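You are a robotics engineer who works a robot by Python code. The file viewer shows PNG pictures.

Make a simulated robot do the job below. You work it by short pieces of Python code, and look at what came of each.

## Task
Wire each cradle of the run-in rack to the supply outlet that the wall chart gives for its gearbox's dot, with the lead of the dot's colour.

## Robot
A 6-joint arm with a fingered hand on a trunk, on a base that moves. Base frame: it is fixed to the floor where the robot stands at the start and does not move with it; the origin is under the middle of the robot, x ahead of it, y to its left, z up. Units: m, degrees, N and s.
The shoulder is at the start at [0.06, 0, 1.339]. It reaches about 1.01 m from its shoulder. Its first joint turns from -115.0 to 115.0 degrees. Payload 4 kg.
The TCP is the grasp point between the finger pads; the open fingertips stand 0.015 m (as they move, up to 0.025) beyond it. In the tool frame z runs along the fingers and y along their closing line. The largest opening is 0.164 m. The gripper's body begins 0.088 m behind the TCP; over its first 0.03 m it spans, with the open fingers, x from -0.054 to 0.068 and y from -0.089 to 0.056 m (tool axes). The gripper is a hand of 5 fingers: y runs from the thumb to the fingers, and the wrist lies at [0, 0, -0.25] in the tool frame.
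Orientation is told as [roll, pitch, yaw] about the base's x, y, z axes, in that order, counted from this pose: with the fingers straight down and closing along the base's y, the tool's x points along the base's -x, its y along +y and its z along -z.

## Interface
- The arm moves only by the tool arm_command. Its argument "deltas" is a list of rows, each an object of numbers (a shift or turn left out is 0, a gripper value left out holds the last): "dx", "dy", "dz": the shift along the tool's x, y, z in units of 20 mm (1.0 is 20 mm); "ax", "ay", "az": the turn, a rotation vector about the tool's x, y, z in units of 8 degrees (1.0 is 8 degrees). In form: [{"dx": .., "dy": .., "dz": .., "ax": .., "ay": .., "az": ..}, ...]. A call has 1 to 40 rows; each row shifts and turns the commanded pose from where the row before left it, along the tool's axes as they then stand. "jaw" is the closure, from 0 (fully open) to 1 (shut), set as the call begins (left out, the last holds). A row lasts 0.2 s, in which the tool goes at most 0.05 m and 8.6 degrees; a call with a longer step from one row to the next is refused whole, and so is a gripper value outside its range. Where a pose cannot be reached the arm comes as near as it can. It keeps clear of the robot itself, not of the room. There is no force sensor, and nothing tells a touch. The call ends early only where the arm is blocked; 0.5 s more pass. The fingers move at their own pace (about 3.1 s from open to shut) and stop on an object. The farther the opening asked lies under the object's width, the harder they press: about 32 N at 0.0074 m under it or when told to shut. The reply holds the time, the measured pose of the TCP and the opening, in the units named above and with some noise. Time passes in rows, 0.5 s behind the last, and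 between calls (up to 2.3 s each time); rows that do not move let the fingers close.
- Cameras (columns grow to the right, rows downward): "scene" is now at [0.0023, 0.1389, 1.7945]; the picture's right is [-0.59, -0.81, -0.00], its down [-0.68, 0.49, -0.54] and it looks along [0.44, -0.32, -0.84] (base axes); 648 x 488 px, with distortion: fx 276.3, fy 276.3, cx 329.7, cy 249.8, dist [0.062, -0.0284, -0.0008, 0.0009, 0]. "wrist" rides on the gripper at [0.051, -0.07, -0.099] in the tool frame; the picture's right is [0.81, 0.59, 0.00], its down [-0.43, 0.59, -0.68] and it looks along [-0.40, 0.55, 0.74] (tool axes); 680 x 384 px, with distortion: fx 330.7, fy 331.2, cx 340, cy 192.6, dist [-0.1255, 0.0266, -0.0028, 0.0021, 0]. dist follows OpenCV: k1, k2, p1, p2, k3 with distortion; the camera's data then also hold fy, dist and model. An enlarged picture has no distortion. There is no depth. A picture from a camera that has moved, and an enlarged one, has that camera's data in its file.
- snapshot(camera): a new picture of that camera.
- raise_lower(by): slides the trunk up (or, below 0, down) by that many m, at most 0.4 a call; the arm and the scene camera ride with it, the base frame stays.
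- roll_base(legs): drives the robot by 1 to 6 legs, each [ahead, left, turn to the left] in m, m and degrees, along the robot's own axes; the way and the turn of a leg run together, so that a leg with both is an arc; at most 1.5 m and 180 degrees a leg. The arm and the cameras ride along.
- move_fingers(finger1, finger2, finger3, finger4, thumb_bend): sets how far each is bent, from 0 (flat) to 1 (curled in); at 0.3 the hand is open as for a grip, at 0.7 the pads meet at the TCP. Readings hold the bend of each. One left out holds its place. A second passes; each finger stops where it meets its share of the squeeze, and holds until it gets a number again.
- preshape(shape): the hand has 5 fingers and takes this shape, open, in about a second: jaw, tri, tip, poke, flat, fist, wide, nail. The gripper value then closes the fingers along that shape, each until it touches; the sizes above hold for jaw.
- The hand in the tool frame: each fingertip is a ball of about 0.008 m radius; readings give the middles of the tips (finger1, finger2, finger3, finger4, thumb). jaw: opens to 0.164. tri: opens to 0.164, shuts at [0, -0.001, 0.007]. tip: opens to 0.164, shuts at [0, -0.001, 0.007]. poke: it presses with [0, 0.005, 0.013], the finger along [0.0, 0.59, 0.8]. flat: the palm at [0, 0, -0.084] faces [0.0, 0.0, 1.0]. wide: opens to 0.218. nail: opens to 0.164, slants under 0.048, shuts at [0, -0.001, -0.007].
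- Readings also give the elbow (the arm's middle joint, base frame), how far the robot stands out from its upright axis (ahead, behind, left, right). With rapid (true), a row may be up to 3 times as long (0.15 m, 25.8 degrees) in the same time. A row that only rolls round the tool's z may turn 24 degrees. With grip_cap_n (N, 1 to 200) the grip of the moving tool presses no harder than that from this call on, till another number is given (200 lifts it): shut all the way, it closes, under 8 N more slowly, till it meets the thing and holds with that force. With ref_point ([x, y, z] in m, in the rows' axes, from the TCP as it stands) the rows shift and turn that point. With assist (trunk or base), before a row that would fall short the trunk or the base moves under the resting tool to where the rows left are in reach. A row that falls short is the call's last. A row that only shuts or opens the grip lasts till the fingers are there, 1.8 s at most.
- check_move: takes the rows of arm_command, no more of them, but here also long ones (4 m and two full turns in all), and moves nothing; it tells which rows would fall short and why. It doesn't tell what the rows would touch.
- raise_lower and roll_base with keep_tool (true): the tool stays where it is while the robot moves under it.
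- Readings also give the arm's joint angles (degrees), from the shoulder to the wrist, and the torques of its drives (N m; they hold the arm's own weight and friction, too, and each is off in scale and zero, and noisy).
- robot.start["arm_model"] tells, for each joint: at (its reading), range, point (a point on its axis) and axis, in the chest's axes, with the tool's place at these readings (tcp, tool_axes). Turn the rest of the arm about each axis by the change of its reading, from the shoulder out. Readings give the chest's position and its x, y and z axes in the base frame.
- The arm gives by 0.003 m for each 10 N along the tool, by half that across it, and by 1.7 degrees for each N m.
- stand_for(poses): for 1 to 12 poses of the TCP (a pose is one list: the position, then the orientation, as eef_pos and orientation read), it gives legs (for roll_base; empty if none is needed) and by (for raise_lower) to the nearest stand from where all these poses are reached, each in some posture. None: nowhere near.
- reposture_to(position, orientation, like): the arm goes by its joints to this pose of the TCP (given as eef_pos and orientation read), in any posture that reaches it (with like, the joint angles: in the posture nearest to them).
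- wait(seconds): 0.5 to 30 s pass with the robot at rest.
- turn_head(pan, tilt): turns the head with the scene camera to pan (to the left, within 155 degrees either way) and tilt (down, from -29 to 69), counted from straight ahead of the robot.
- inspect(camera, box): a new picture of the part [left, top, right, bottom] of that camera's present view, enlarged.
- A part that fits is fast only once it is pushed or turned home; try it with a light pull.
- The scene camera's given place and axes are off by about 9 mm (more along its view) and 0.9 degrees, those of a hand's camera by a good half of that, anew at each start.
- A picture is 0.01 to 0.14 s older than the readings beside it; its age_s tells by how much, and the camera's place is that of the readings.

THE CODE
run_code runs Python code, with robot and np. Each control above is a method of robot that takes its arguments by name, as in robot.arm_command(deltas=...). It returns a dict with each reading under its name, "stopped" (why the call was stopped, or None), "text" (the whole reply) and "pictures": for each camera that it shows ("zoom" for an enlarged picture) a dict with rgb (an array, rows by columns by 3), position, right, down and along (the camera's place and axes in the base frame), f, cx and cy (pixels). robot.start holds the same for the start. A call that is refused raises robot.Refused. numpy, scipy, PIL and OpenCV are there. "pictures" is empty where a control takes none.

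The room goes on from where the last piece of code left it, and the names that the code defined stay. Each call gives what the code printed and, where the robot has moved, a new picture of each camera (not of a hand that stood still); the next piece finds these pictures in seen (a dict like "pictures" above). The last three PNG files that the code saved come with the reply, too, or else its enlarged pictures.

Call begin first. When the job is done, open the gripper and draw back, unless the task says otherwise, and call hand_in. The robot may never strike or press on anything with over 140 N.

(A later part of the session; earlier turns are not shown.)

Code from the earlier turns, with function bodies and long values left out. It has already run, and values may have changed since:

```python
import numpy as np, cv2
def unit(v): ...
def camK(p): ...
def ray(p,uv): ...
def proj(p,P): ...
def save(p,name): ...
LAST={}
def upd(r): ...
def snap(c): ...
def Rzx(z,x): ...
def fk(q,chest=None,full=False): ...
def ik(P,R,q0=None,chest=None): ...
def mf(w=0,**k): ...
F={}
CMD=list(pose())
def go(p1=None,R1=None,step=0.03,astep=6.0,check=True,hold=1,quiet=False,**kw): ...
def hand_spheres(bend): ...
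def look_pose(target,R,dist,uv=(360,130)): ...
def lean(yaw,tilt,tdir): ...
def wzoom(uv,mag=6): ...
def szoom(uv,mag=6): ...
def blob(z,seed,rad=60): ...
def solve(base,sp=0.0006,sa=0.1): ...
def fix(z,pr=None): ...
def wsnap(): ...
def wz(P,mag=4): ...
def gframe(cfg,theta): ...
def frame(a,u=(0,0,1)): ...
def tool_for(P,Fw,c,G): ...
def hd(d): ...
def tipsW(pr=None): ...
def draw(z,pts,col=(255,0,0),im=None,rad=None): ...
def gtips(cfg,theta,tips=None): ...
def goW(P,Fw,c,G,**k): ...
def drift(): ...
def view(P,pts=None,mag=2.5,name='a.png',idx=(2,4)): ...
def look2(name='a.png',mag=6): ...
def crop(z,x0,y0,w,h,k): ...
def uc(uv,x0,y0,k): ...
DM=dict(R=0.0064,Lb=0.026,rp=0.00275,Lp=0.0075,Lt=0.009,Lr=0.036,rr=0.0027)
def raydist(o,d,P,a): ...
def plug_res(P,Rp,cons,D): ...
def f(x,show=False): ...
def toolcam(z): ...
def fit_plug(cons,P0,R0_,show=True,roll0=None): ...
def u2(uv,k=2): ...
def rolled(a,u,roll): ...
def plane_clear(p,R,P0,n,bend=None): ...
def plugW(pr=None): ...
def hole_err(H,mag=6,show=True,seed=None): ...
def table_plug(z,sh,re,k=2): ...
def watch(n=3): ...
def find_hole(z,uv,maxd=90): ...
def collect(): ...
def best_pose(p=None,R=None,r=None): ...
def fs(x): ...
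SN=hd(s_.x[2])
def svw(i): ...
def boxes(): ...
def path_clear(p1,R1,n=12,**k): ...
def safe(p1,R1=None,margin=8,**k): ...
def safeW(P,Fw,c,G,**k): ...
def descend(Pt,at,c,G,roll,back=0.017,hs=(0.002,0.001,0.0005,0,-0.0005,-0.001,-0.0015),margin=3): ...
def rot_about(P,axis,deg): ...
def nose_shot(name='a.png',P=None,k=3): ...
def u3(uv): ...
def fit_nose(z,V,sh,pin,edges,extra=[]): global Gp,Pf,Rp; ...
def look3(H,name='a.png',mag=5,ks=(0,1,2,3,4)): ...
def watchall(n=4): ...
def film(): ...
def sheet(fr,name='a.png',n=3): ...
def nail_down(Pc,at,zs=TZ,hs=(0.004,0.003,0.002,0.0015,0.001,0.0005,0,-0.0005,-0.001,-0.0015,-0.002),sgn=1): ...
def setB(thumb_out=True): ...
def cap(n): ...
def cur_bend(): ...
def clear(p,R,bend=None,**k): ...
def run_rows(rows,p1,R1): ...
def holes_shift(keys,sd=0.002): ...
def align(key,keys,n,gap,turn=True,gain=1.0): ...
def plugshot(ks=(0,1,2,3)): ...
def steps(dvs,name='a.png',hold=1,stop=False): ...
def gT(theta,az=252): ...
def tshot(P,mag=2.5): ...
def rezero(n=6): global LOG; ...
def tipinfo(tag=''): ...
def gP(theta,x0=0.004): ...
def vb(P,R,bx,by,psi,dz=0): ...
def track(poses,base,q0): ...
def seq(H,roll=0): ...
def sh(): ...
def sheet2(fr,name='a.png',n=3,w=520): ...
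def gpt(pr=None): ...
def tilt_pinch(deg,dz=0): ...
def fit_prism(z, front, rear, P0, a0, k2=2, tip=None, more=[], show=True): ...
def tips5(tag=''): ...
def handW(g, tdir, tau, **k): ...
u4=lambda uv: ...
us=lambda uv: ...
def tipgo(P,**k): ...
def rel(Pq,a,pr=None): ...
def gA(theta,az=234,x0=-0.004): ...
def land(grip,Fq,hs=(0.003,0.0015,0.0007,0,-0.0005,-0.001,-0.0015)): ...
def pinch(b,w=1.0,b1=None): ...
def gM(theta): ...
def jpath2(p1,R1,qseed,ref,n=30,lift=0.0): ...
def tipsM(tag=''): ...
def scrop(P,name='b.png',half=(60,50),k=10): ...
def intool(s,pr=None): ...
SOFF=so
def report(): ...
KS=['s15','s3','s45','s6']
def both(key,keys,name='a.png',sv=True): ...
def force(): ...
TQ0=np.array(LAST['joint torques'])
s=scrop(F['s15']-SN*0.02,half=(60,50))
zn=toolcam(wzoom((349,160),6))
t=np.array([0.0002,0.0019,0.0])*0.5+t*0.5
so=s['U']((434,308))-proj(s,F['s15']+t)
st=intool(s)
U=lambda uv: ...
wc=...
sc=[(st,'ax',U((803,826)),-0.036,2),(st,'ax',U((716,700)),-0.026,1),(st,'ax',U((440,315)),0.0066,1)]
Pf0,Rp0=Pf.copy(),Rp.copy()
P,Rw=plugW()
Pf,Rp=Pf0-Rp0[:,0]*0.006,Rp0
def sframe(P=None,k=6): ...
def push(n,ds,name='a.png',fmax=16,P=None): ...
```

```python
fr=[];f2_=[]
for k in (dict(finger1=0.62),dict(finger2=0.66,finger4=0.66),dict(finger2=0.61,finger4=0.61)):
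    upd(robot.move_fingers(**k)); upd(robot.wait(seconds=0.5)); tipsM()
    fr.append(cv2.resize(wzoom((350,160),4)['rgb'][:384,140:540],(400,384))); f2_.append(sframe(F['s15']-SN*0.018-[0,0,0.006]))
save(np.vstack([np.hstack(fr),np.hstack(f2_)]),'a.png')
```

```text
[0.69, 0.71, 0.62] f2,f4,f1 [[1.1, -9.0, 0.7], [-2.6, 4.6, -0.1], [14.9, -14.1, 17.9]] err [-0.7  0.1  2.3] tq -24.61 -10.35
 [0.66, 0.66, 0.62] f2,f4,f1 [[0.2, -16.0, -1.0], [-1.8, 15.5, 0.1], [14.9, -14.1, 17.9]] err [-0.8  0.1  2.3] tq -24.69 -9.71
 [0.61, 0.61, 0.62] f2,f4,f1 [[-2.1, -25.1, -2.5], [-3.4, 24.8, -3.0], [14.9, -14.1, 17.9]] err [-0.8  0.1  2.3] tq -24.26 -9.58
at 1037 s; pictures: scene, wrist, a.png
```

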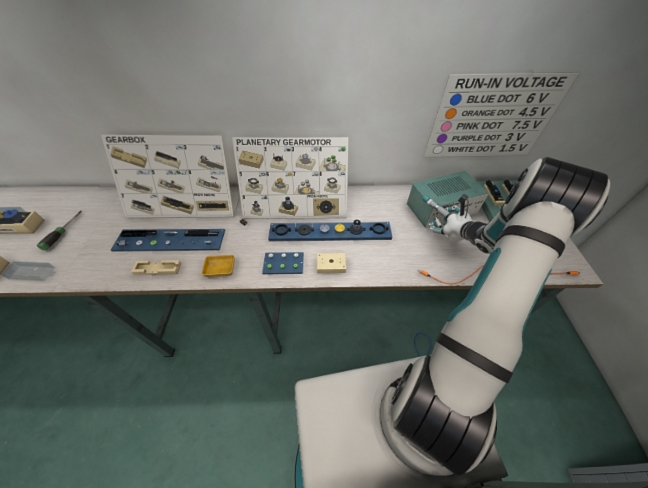

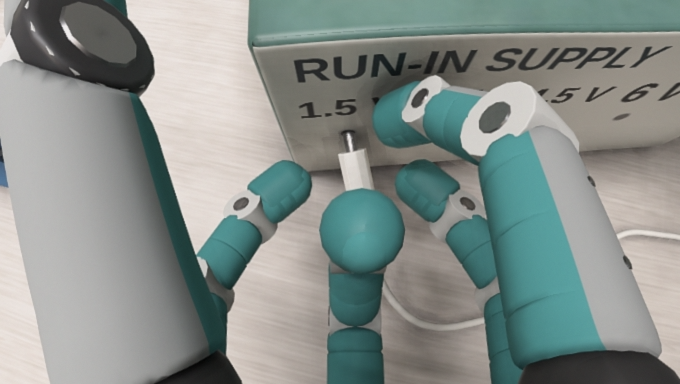

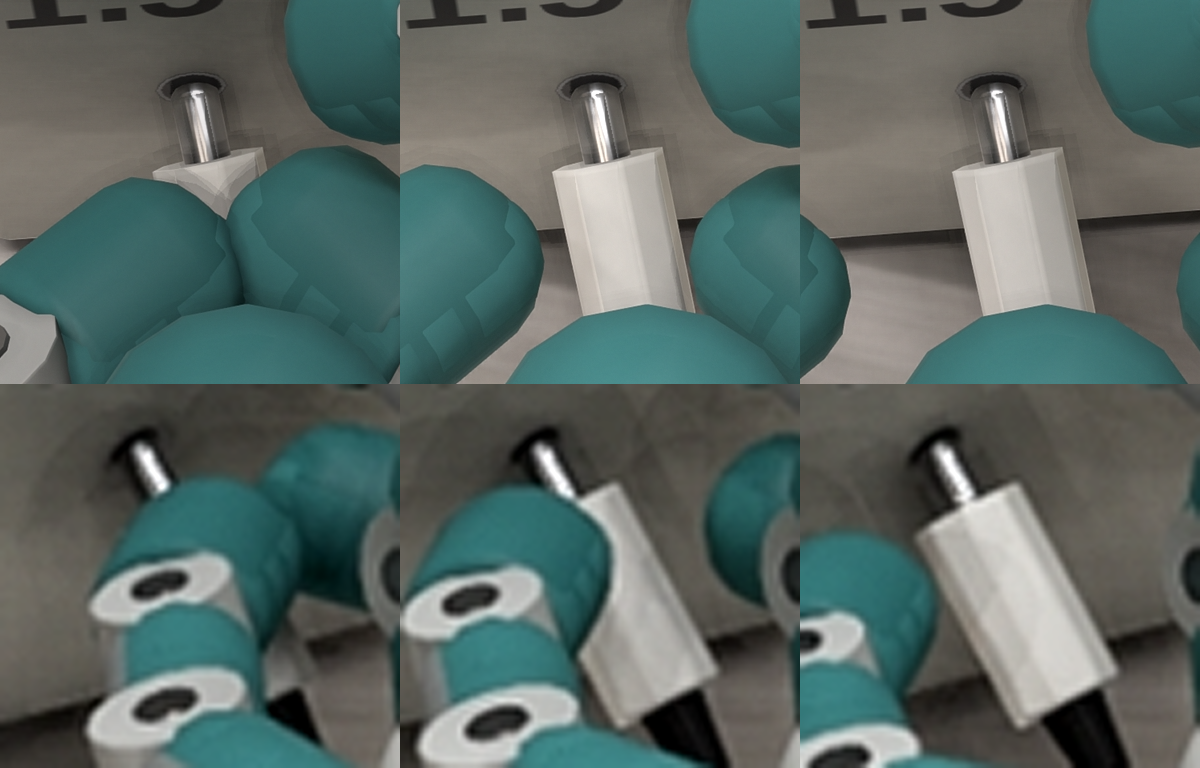

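```python
go(CMD[0]-SN*0.018+[0,0,-0.004],step=0.004,hold=3,quiet=True); go(hold=2,quiet=True); go(hold=2,quiet=True)
zz=tshot(F['s15']-SN*0.02-[0,0,0.012],4)
s=scrop(F['s15']-SN*0.022-[0,0,0.012],half=(60,55))
t=holes_shift(KS)
```

```text
n 2 shift [-1.3   1.37  0.09] res [ 0.2  0.8 -0.2 -0.9] sd [0.2  0.22 0.26]
at 1040 s; pictures: scene, wrist, a.png, b.png
```

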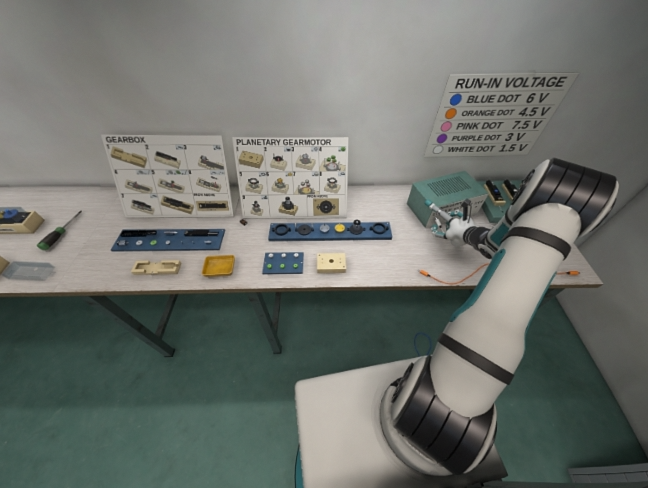

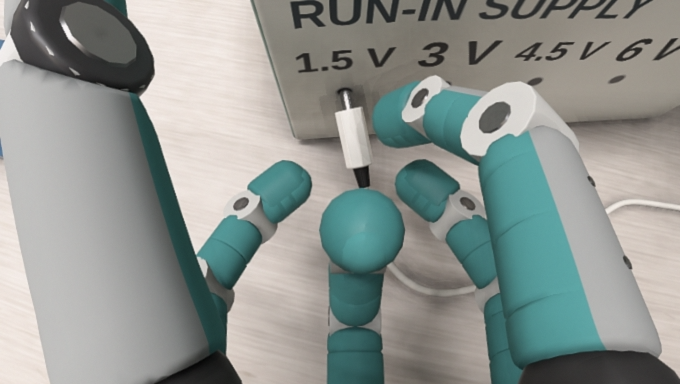

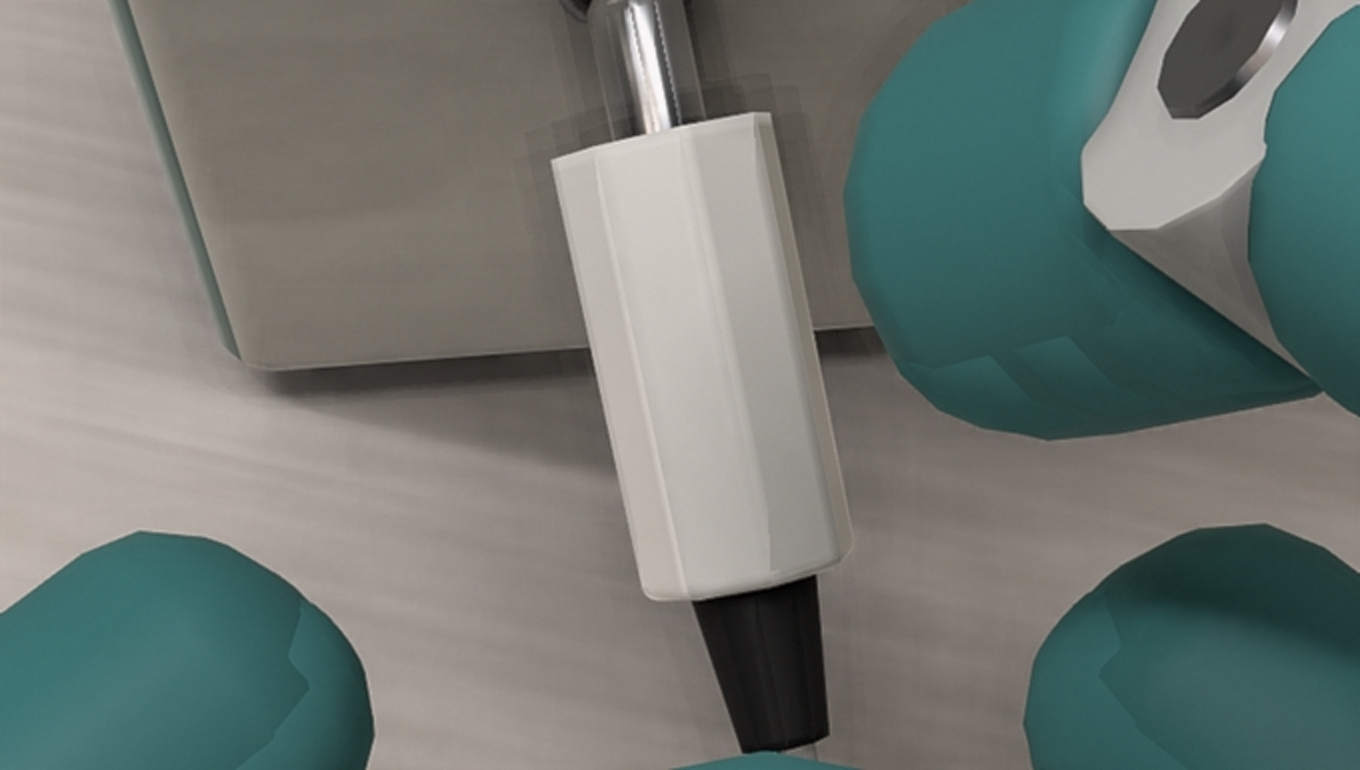

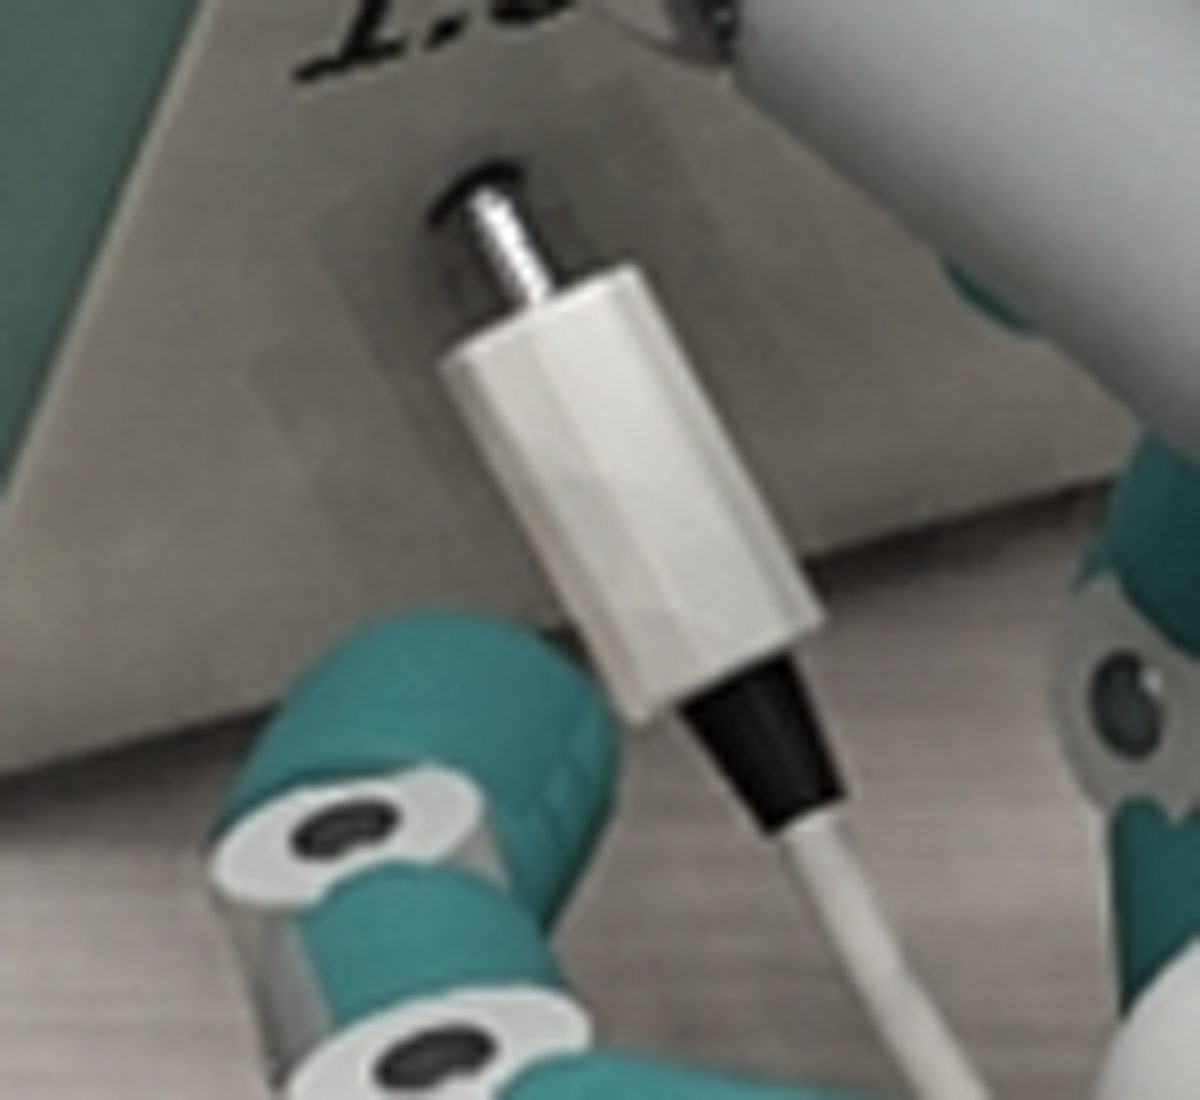

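```python
Hh=F['s15']+t
so=s['U']((478,200))-proj(s,Hh); U=lambda uv:s['U'](uv)-so; print(so)
wc=[(zz,'v',u2(uv),k) for k,uv in {0:(552,161),1:(594,148),2:(680,126),3:(753,112),4:(769,113)}.items()]+[(zz,'r',u2(uv),k) for k,uv in {0:(643,590),1:(687,596),2:(770,574),3:(838,558),4:(852,551)}.items()]+[(zz,'ax',u2((786,742)),-0.036,0.7)]
sc=[(s,'ax',U((806,815)),-0.036,2),(s,'ax',U((732,672)),-0.026,2),(s,'ax',U((540,313)),0,2)]
a0=unit(SN+[0,0,0.5]); Pq,Rq=fit_plug(wc+sc,Hh-a0*0.009,frame(a0)); aq=Rq[:,0]
print('elev',np.degrees(np.arcsin(aq[2])),'head',np.degrees(np.arctan2(aq[1],aq[0])),'tip-hole',((Pq+aq*0.009-Hh)@frame(SN)*1000).round(1)); rel(Pq,aq)
print(np.degrees(np.arcsin(CMD[1][2,2])),clear(*CMD))
```

```text
[-24.6038   7.2656]
front [ 0.6415 -0.1202  0.8485] axis [0.8713 0.2657 0.4127] rms 1.92 sd mm [0.07 0.03 0.15] deg [0.4 0.2 0.3]
elev 24.373397826230782 head 16.95912139971689 tip-hole [ 2.2 -0.3 -1.8]
   f1 along -11.2 left/up [-10.9  32.8] perp 34.6 z 0.8738
   f2 along -35.0 left/up [-18.3  18.7] perp 26.1 z 0.8511
   f3 along -36.4 left/up [13.5 76.1] perp 77.3 z 0.9028
   f4 along -25.8 left/up [30.6 14.1] perp 33.7 z 0.8508
   th along 57.8 left/up [61.2 78.4] perp 99.5 z 0.9438
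-31.429594507360896 [(19.4, 'supply', 'f1.3.00'), (39.9, 'table', 'f2.3.00'), (118.5, 'tray', 'f4.1.25'), (166.2, 'rack', 'f2.1.00')]
at 1040 s; pictures: none, as the robot has not moved
```

```python
c,G=gA(28,306,-0.003); Fh=frame(hd(11))
grip=Pq-aq*0.035
print(clear(*tool_for(grip,Fh,c,G),bend=[0.55,0.64,1,0.64,0.15]))
mf(0.5,f1=0.57,f2=0.645,f4=0.645)
off=best_pose()[0]-CMD[0]
safeW(grip+[0,0,0.008]-off,Fh,c,G,step=0.003,astep=1.5,hold=2,margin=5,quiet=True)
safeW(grip-off,Fh,c,G,step=0.002,astep=1.5,hold=3,margin=5); go(hold=2,quiet=True); go(hold=2,quiet=True)
t2=holes_shift(['s45','s6','s3']); print('pinch centre - relief',((gpt(best_pose())-grip-(t2-t))@frame(aq)*1000).round(1)); rel(Pq+t2-t,aq)
save(np.hstack([cv2.resize(wzoom((350,150),3)['rgb'][:384,140:540],(600,576)),cv2.resize(sframe(F['s15']-SN*0.03-[0,0,0.012]),(600,576))]),'a.png')
```

```text
[(13.6, 'supply', 'f1.3.00'), (22.1, 'table', 'f3.1.00'), (120.4, 'tray', 'th.3.00'), (157.7, 'rack', 'f2.1.00')]
{'f1': 0.57, 'f2': 0.645, 'f4': 0.645} -> [0.56, 0.64, 1.0, 0.64, 0.18] [[0.0355, -0.0116, 0.0067], [0.012, 0.0165, 0.0071], [0.0115, -0.0166, -0.0471], [-0.0189, -0.0058, 0.0063], [0.0001, -0.1137, -0.0072]] 0.0948
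t 1045.4 err mm [-1.  -0.3  2. ] deg [-0.07  0.24 -0.08] q [48.8, 58.5, 0.0, 91.6, 101.4, 50.9, -2.5] chest [-0.0352, 0.2467, 1.141]
n 1 shift [-0.87 -0.55 -0.28] res [-0. -0.] sd [1.13 1.23 1.11]
pinch centre - relief [0.3 0.4 0.9]
   f1 along -10.5 left/up [-23.1  22.2] perp 32.0 z 0.864
   f2 along -39.0 left/up [-18.8  -0.5] perp 18.8 z 0.8316
   f3 along -48.8 left/up [ 4.7 57.7] perp 57.9 z 0.8806
   f4 along -35.9 left/up [19.2 -1.6] perp 19.2 z 0.8319
   th along 38.5 left/up [63.4 67. ] perp 92.2 z 0.9251
at 1047 s; pictures: scene, wrist, a.png
```

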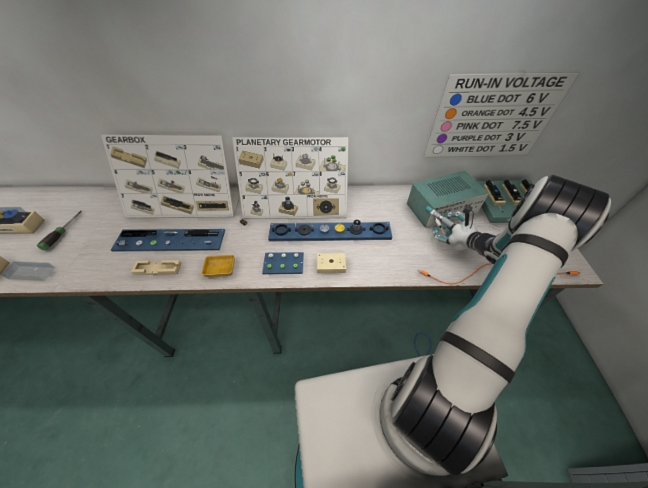

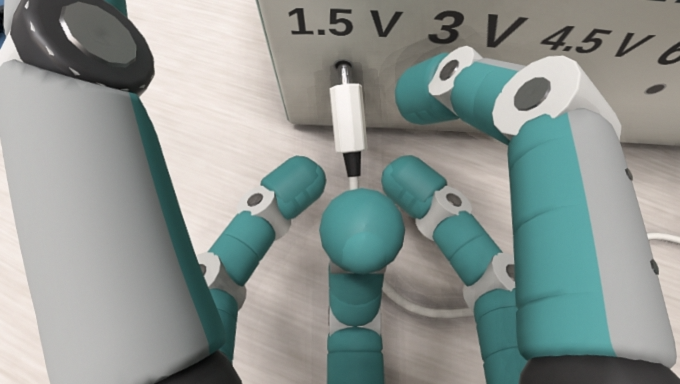

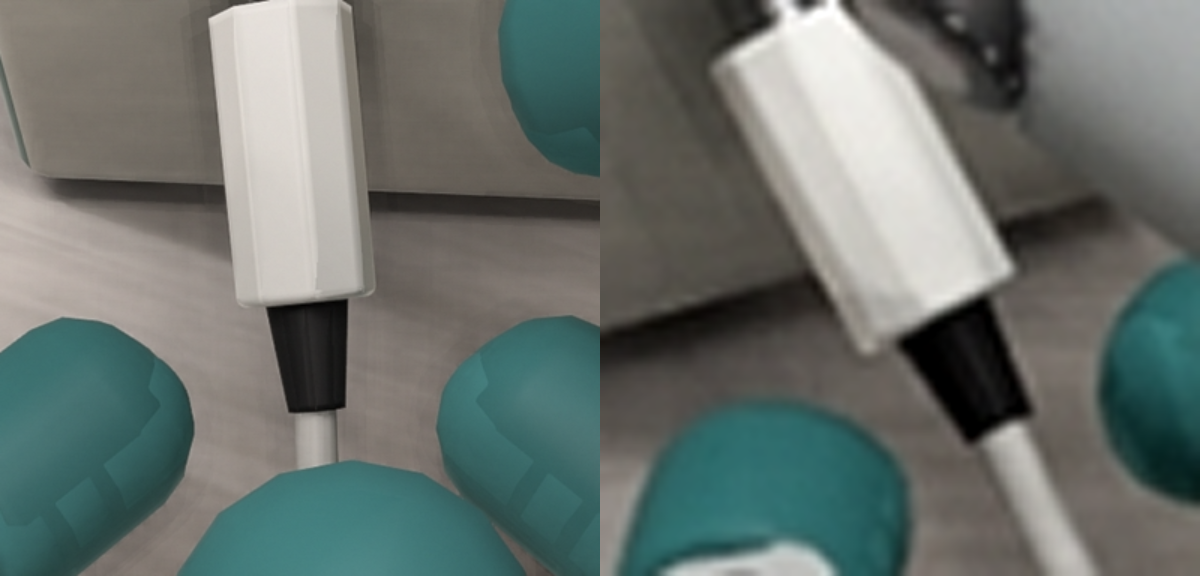

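```python
def duo(P=None,uv=(350,140),mag=3):
    return cv2.resize(wzoom(uv,mag)['rgb'][:384,140:540],(400,384)),sframe(F['s15']-SN*0.022-[0,0,0.007] if P is None else P)
def duosheet(fr,name='a.png'): save(np.vstack([np.hstack([f[0] for f in fr]),np.hstack([f[1] for f in fr])]),name)
go(CMD[0]-frame(aq)[:,2]*0.002+aq*0.001,step=0.002,hold=2,quiet=True,check=False)
cap(12); fr=[]
for b in (0.67,0.69,0.705,0.715):
    pinch(b,0.5); tipsM(b); fr.append(duo())
duosheet(fr); rel(Pq+t2-t,aq)
```

```text
0.67 [0.67, 0.67, 0.56] f2,f4,f1 [[-1.4, -13.6, -2.2], [-0.1, 12.9, -0.9], [15.5, -21.9, 29.4]] err [0.9 1.2 2.3] tq -24.95 -9.03
0.69 [0.69, 0.68, 0.56] f2,f4,f1 [[-0.1, -9.3, 0.0], [-0.2, 10.5, -0.7], [15.5, -21.9, 29.4]] err [0.8 1.2 2.3] tq -25.19 -9.36
0.705 [0.68, 0.69, 0.56] f2,f4,f1 [[1.2, -8.7, -0.4], [2.0, 10.1, 1.0], [15.5, -21.9, 29.4]] err [-0.6  1.1  2.5] tq -26.23 -10.74
0.715 [0.69, 0.69, 0.56] f2,f4,f1 [[0.3, -9.2, 0.1], [-0.0, 9.3, 0.4], [15.5, -21.9, 29.4]] err [-0.1  0.7  3.1] tq -25.25 -9.7
   f1 along -8.5 left/up [-22.7  19.8] perp 30.1 z 0.8627
   f2 along -33.3 left/up [-8.4 -1.1] perp 8.5 z 0.8334
   f3 along -46.8 left/up [ 5.  55.3] perp 55.6 z 0.8792
   f4 along -31.7 left/up [10.  -1.5] perp 10.1 z 0.8337
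   th along 40.6 left/up [64.4 65.7] perp 92.0 z 0.9248
at 1054 s; pictures: scene, wrist, a.png
```

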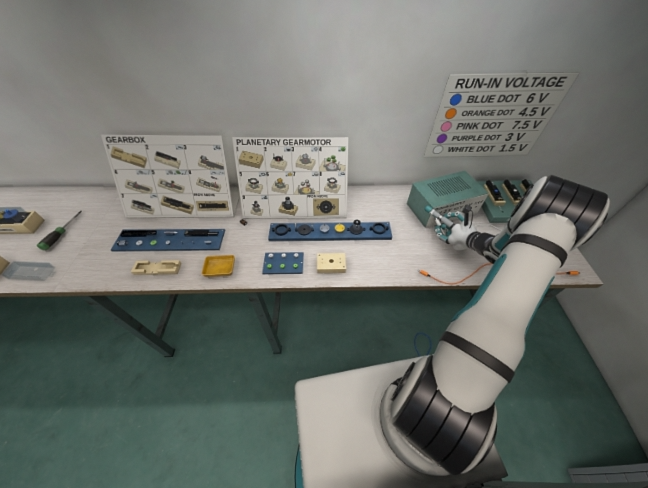

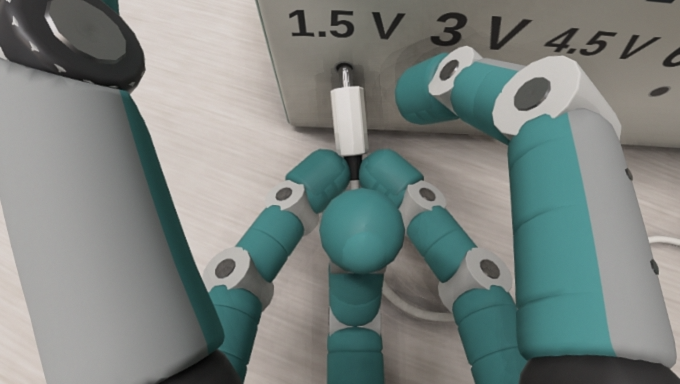

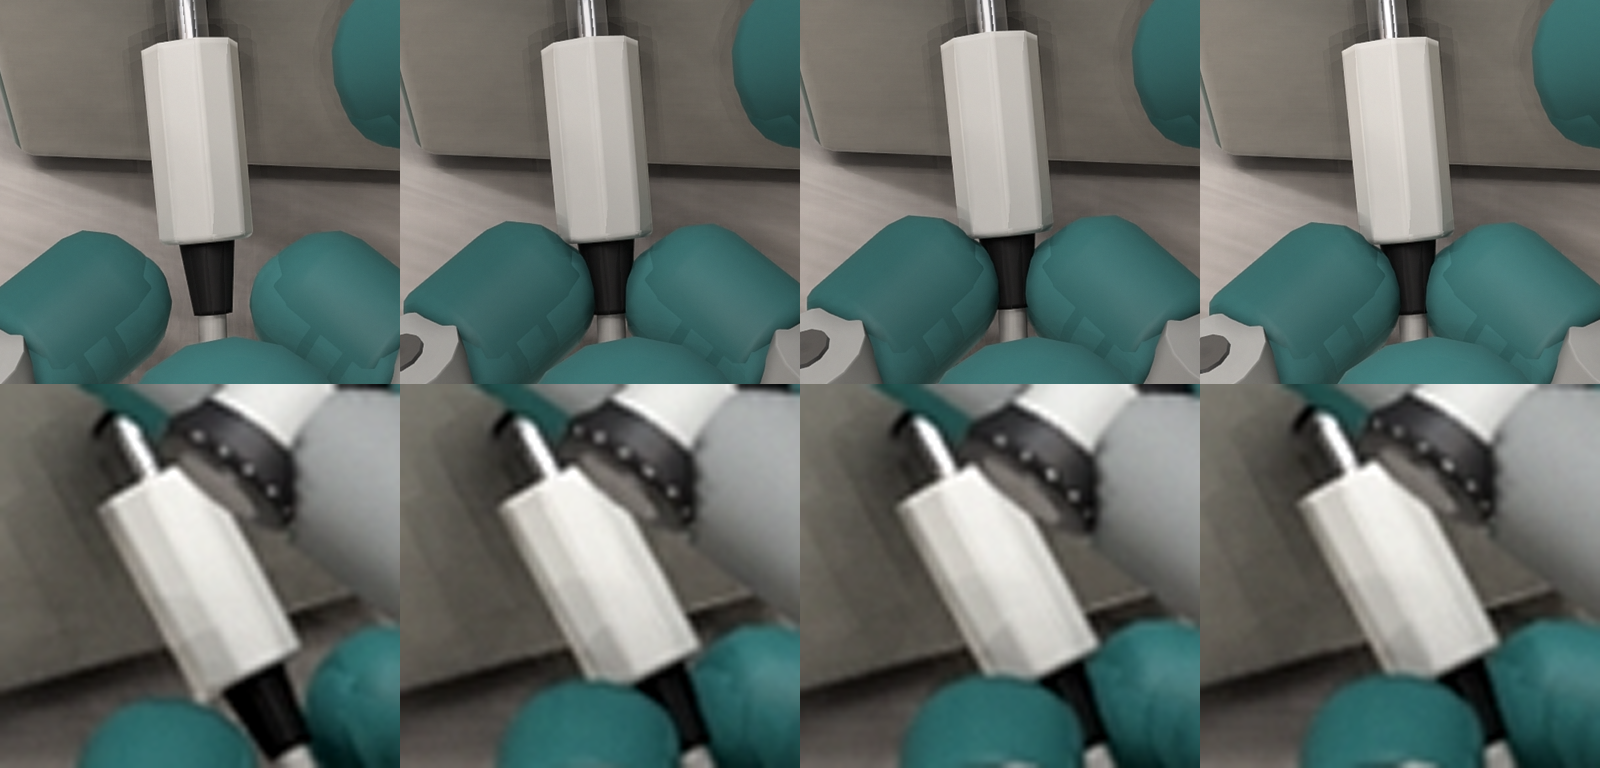

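```python
TQ0=np.array([-0.19,-24.9,-0.6,-9.3,0.51,1.48,0.04]); TQ0[4:]=np.array(LAST['joint torques'])[4:]
g0=gpt(); Lr=0.0325+0.0077; piv=g0+aq*Lr; print('pivot-hole',((piv+best_pose()[0]-CMD[0]-F['s15']-t2)@frame(SN)*1000).round(1))
fr=[]
for f_ in (0.25,0.5,0.75,1.0):
    a_=unit(aq*(1-f_)+SN*f_); gp_=piv-a_*(Lr-0.0012*f_)+np.array([0,0,0.001*f_])
    goW(gp_,frame(hd(11-2.4*f_)),c,G,step=0.002,hold=2,quiet=True,check=False); tipsM(f_); print('   F',force().round(1)); fr.append(duo(F['s15']-SN*0.02-[0,0,0.004],(350,130)))
duosheet(fr)
```

```text
pivot-hole [ 1.4  0.4 -3.8]
0.25 [0.69, 0.69, 0.56] f2,f4,f1 [[0.3, -9.2, 0.1], [-0.0, 9.3, 0.4], [15.5, -21.9, 29.4]] err [ 0.4 -0.5  1.9] tq -25.46 -8.69
   F [1.1 1.1 0. ]
0.5 [0.69, 0.69, 0.56] f2,f4,f1 [[0.3, -9.2, 0.1], [-0.5, 7.9, -0.2], [15.5, -21.9, 29.4]] err [-0.7  0.8  2. ] tq -25.45 -9.75
   F [1.8 1.  0.3]
0.75 [0.68, 0.69, 0.56] f2,f4,f1 [[-1.2, -9.1, -1.1], [-0.5, 7.9, -0.2], [15.5, -21.9, 29.4]] err [-0.9  0.2  1.4] tq -25.82 -9.4
   F [1.9 1.4 0.9]
1.0 [0.69, 0.69, 0.56] f2,f4,f1 [[-1.2, -9.1, -1.1], [-0.5, 7.9, -0.2], [15.5, -21.9, 29.4]] err [-1.4 -0.2  2.4] tq -24.58 -10.43
   F [2.3 1.  0.7]
at 1058 s; pictures: scene, wrist, a.png
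```

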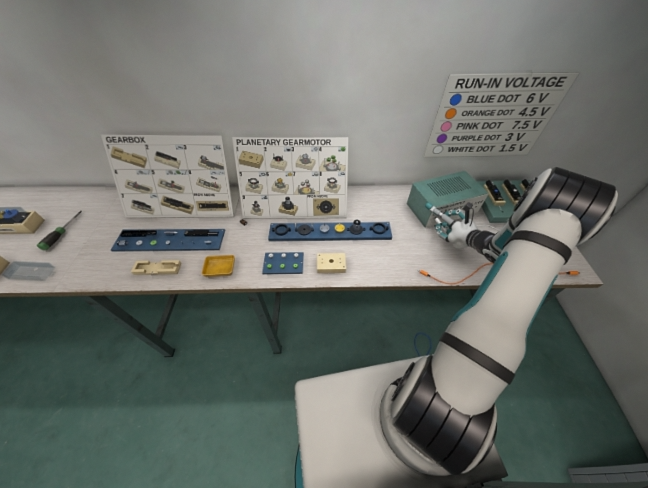

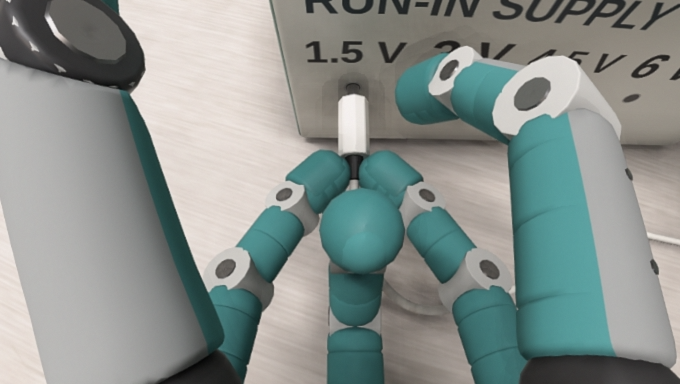

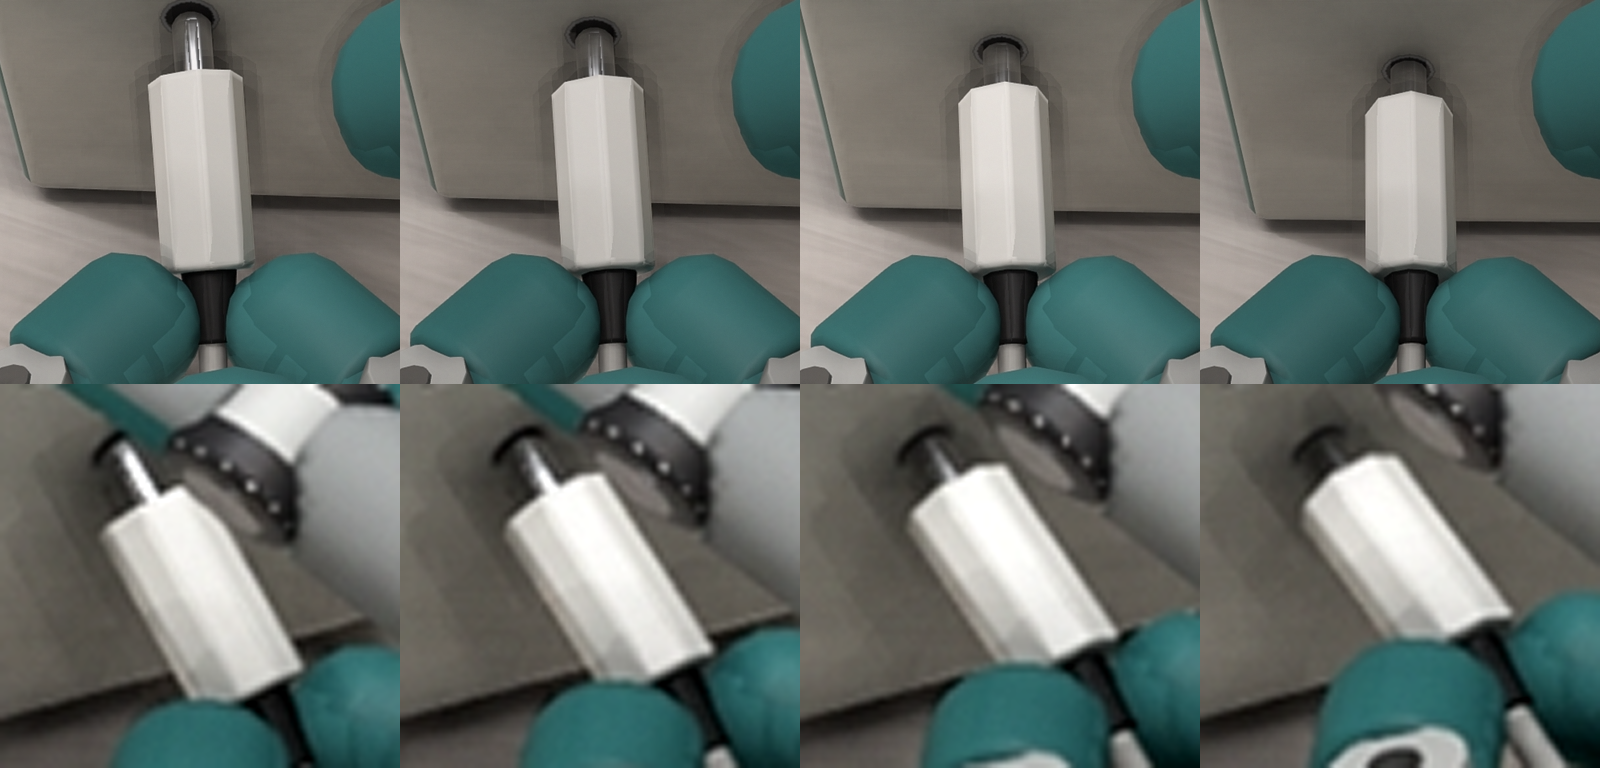

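```python
go(hold=2,quiet=True)
zz=fix(wzoom((353,128),4)); save(cv2.resize(zz['rgb'],None,fx=2,fy=2,interpolation=cv2.INTER_CUBIC),'a.png')
s=scrop(F['s15']-SN*0.022,half=(60,55))
t=holes_shift(['s45','s6','s3'])
```

```text
n 1 shift [-0.95 -0.78 -0.06] res [-0. -0.] sd [1.07 1.21 1.18]
at 1059 s; pictures: scene, wrist, a.png, b.png
```

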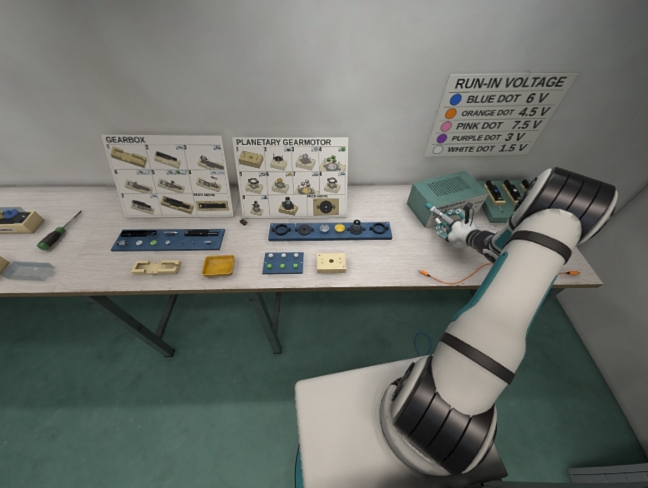

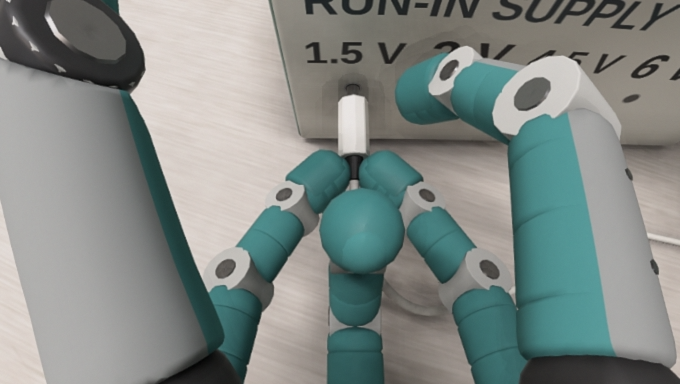

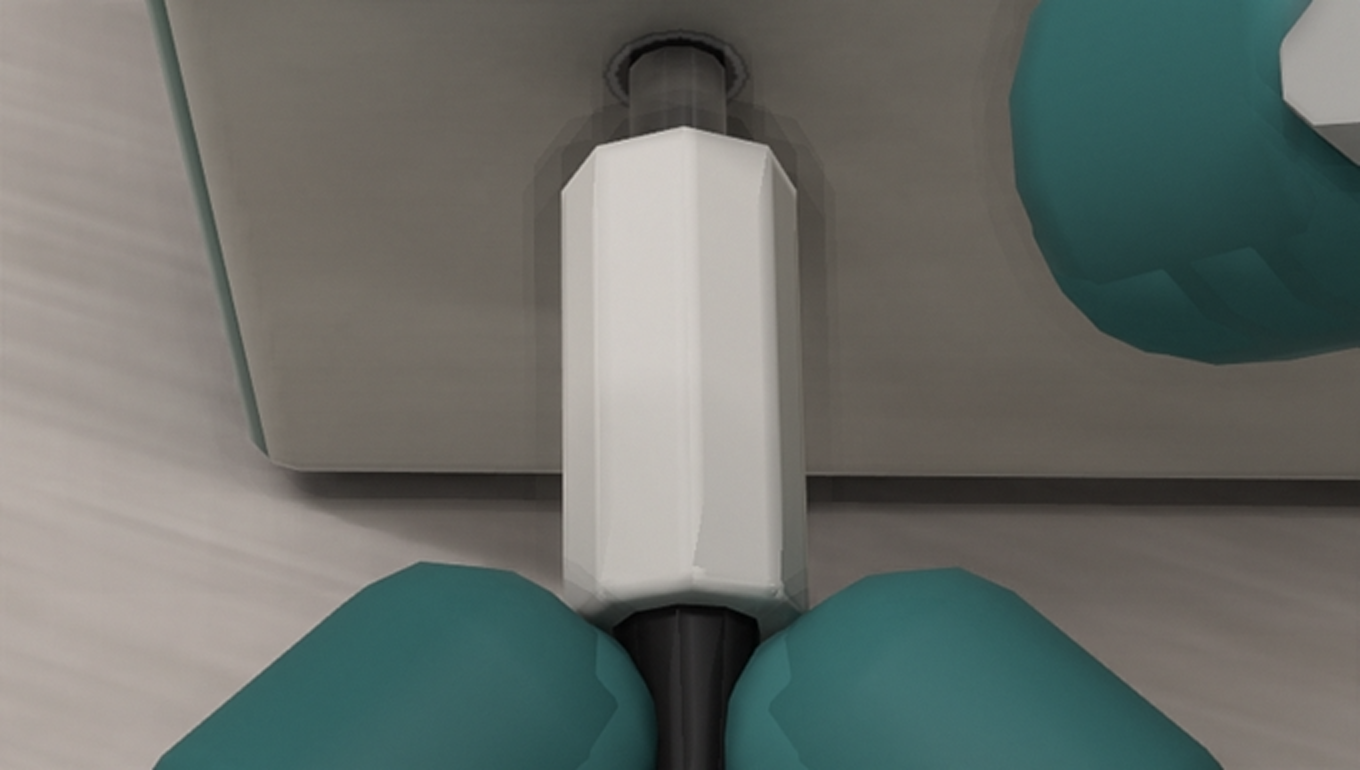

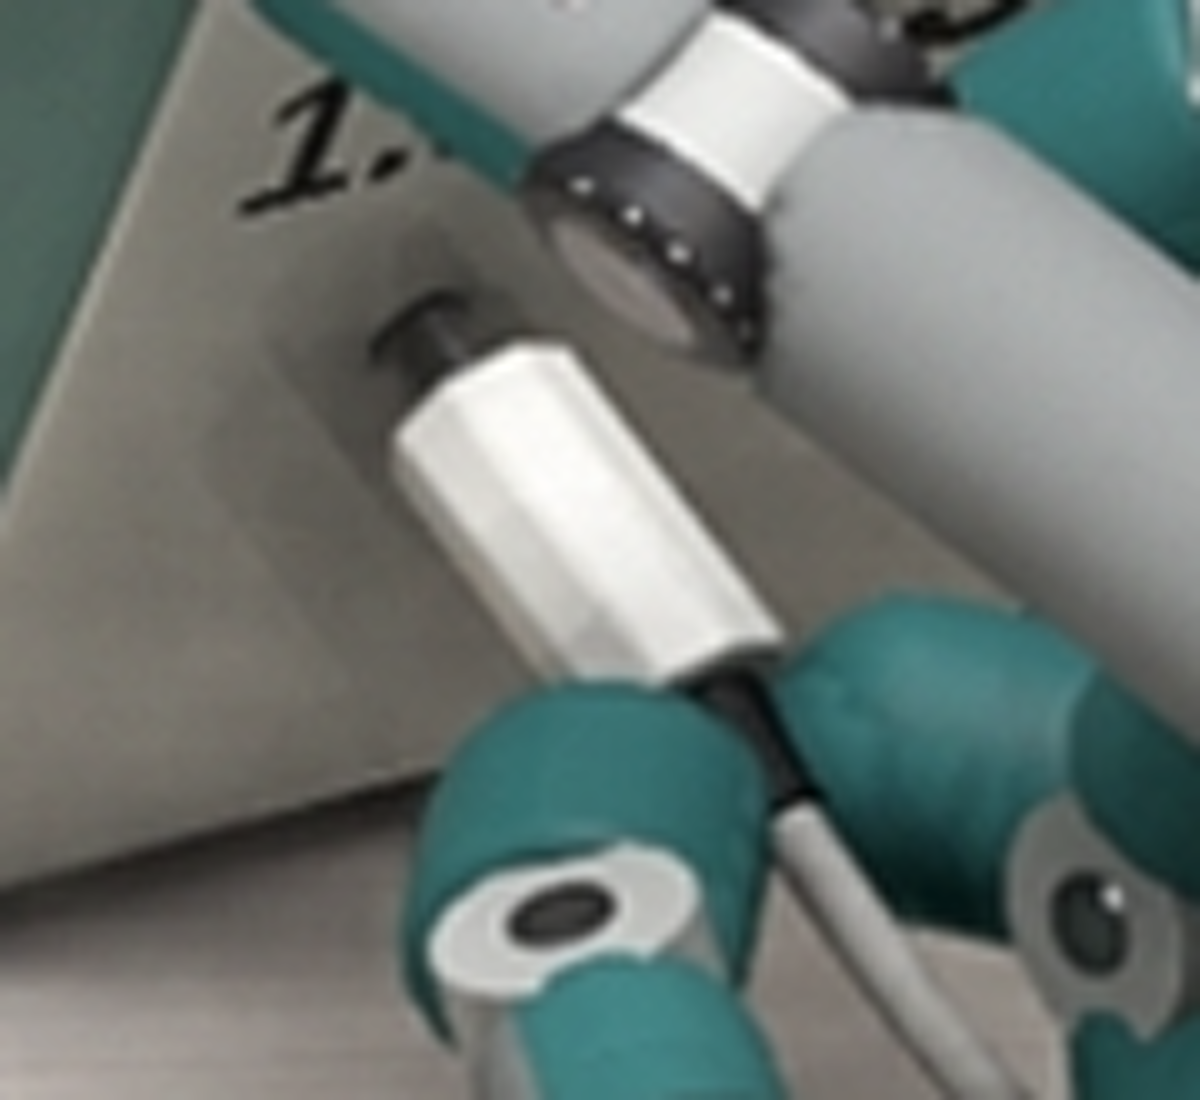

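```python
o,d=ray(zz,u2((677,73))); X=F['s15']+t; Hh=o+d*((X-o)@d); print('hole',(Hh-F['s15'])*1000)
so=s['U']((422,334))-proj(s,Hh); U=lambda uv:s['U'](uv)-so; print(so)
wc=[(zz,'v',u2(uv),k) for k,uv in {0:(562,193),1:(597,148),2:(684,127),3:(767,147),4:(796,192)}.items()]+[(zz,'r',u2(uv),k) for k,uv in {1:(602,588),2:(694,570),3:(779,586)}.items()]
sc=[(s,'ax',U((790,812)),-0.036,3),(s,'ax',U((484,402)),0,2)]
for cons in (wc,wc+sc):
    Pq,Rq=fit_plug(cons,Hh-SN*0.007,frame(SN)); aq=Rq[:,0]
    print('elev',np.degrees(np.arcsin(aq[2])),'head',np.degrees(np.arctan2(aq[1],aq[0])),'tip-hole',((Pq+aq*0.009-Hh)@frame(SN)*1000).round(1))
rel(Pq,aq)
```

```text
hole [-0.7201 -0.2614  0.1448]
[-26.427    8.5019]
front [ 0.6416 -0.1206  0.8517] axis [0.9864 0.1606 0.0351] rms 0.45 sd mm [0.25 0.04 0.34] deg [0.3 0.2 0.3]
elev 2.0110012884153803 head 9.246975396016197 tip-hole [ 2.8 -0.1 -2.1]
front [ 0.6408 -0.1207  0.8529] axis [0.9873 0.1578 0.0191] rms 1.6 sd mm [0.08 0.03 0.11] deg [0.3 0.1 0.1]
elev 1.0940668761240695 head 9.083323254524043 tip-hole [ 2.  -0.  -1.1]
   f1 along -16.0 left/up [-21.9  28. ] perp 35.5 z 0.8806
   f2 along -33.3 left/up [-8.9 -2.1] perp 9.1 z 0.8502
   f3 along -67.7 left/up [ 0.9 45.5] perp 45.5 z 0.8971
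   f4 along -32.3 left/up [ 8.1 -1.2] perp 8.2 z 0.851
   th along 2.4 left/up [67.2 89.9] perp 112.3 z 0.9428
at 1059 s; pictures: none, as the robot has not moved
```

```python
def push(n,ds,name='a.png',fmax=16,P=None,uv=(352,128)):
    fr=[]
    for d in ds:
        go(CMD[0]+(n*d if np.isscalar(d) else np.array(d)),step=0.002,hold=2,quiet=True,check=False); tipsM(d); f_=force(); print('    F',f_.round(1))
        fr.append(duo(F['s15']-SN*0.018 if P is None else P,uv))
        if abs(f_@n)>fmax: print('force limit'); break
    duosheet(fr,name)
push(SN,[SN*0.001+[0,0,0.001],0.0015,0.0015,0.0015])
```

```text
[0.001  0.0001 0.001 ] [0.69, 0.69, 0.56] f2,f4,f1 [[-1.2, -9.1, -1.1], [-0.5, 7.9, -0.2], [15.5, -21.9, 29.4]] err [-0.9 -0.7  1.8] tq -25.72 -10.34
    F [3.9 1.6 1.2]
0.0015 [0.68, 0.69, 0.56] f2,f4,f1 [[-1.2, -9.1, -1.1], [-0.5, 9.0, -1.1], [15.5, -21.9, 29.4]] err [-0.8  0.8  0.8] tq -25.93 -10.71
    F [4.1 1.7 1.8]
0.0015 [0.68, 0.69, 0.56] f2,f4,f1 [[-1.2, -9.1, -1.1], [-0.5, 9.0, -1.1], [15.5, -21.9, 29.4]] err [-3.1  1.5  2.7] tq -26.14 -11.97
    F [6.5 1.5 1.9]
0.0015 [0.68, 0.69, 0.56] f2,f4,f1 [[0.5, -9.5, -2.9], [-0.9, 8.5, -2.9], [15.5, -21.9, 29.4]] err [-2.1  1.4  1.1] tq -26.43 -12.35
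    F [6.7 1.6 2.4]
at 1062 s; pictures: scene, wrist, a.png
```

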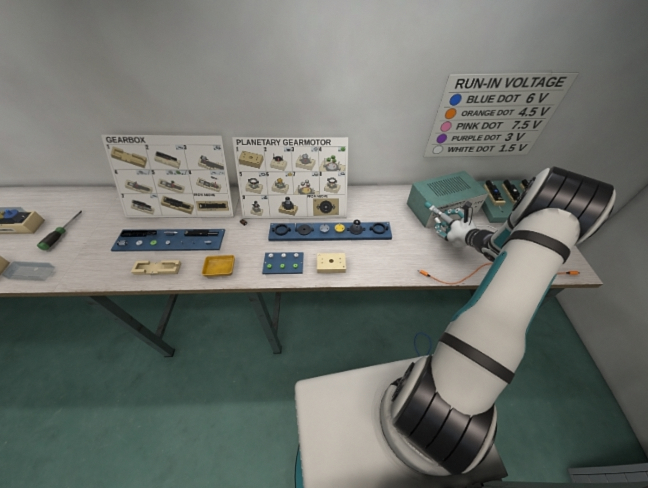

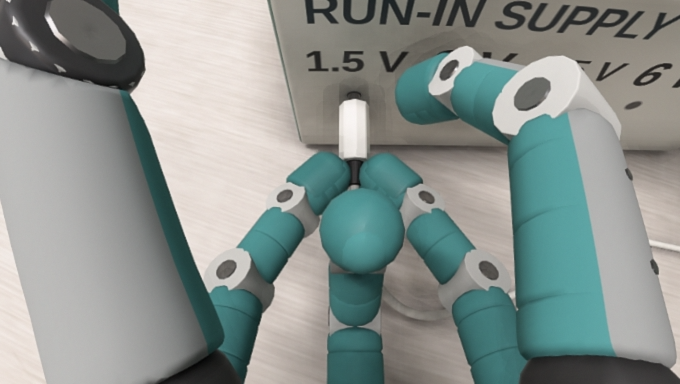

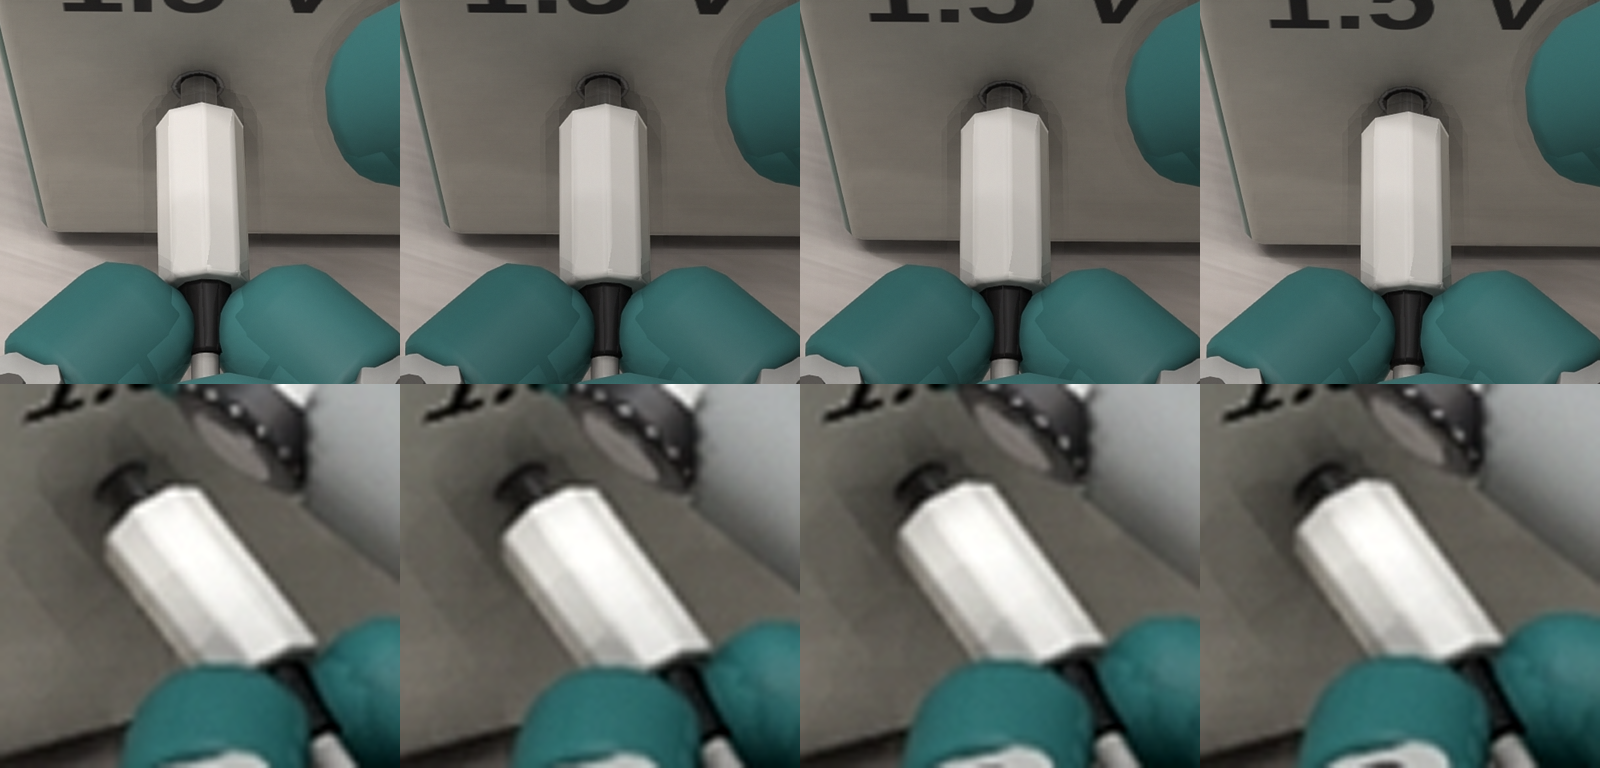

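```python
push(SN,[SN*0.0015+[0,0,0.001],SN*0.0015+[0,0,0.0005],0.0015,0.0015])
```

```text
[0.0015 0.0002 0.001 ] [0.68, 0.69, 0.56] f2,f4,f1 [[0.5, -9.5, -2.9], [-0.9, 8.5, -2.9], [15.5, -21.9, 29.4]] err [-3.2  0.4  1.9] tq -26.23 -12.81
    F [7.3 2.1 2.7]
[0.0015 0.0002 0.0005] [0.68, 0.69, 0.56] f2,f4,f1 [[-0.9, -9.6, -3.0], [-0.9, 8.5, -2.9], [15.5, -21.9, 29.4]] err [-3.1  0.4  2.4] tq -26.49 -13.36
    F [9.5 1.9 2.5]
0.0015 [0.67, 0.69, 0.56] f2,f4,f1 [[-0.9, -9.6, -3.0], [-1.5, 8.8, -3.7], [15.5, -21.9, 29.4]] err [-4.9 -0.3  2.4] tq -27.01 -13.65
    F [8.5 1.5 3.2]
0.0015 [0.67, 0.69, 0.56] f2,f4,f1 [[-0.9, -9.6, -3.0], [-1.1, 7.6, -2.9], [15.5, -21.9, 29.4]] err [-5.1  0.2  2. ] tq -27.2 -13.34
    F [10.4  2.9  3.2]
at 1065 s; pictures: scene, wrist, a.png
```

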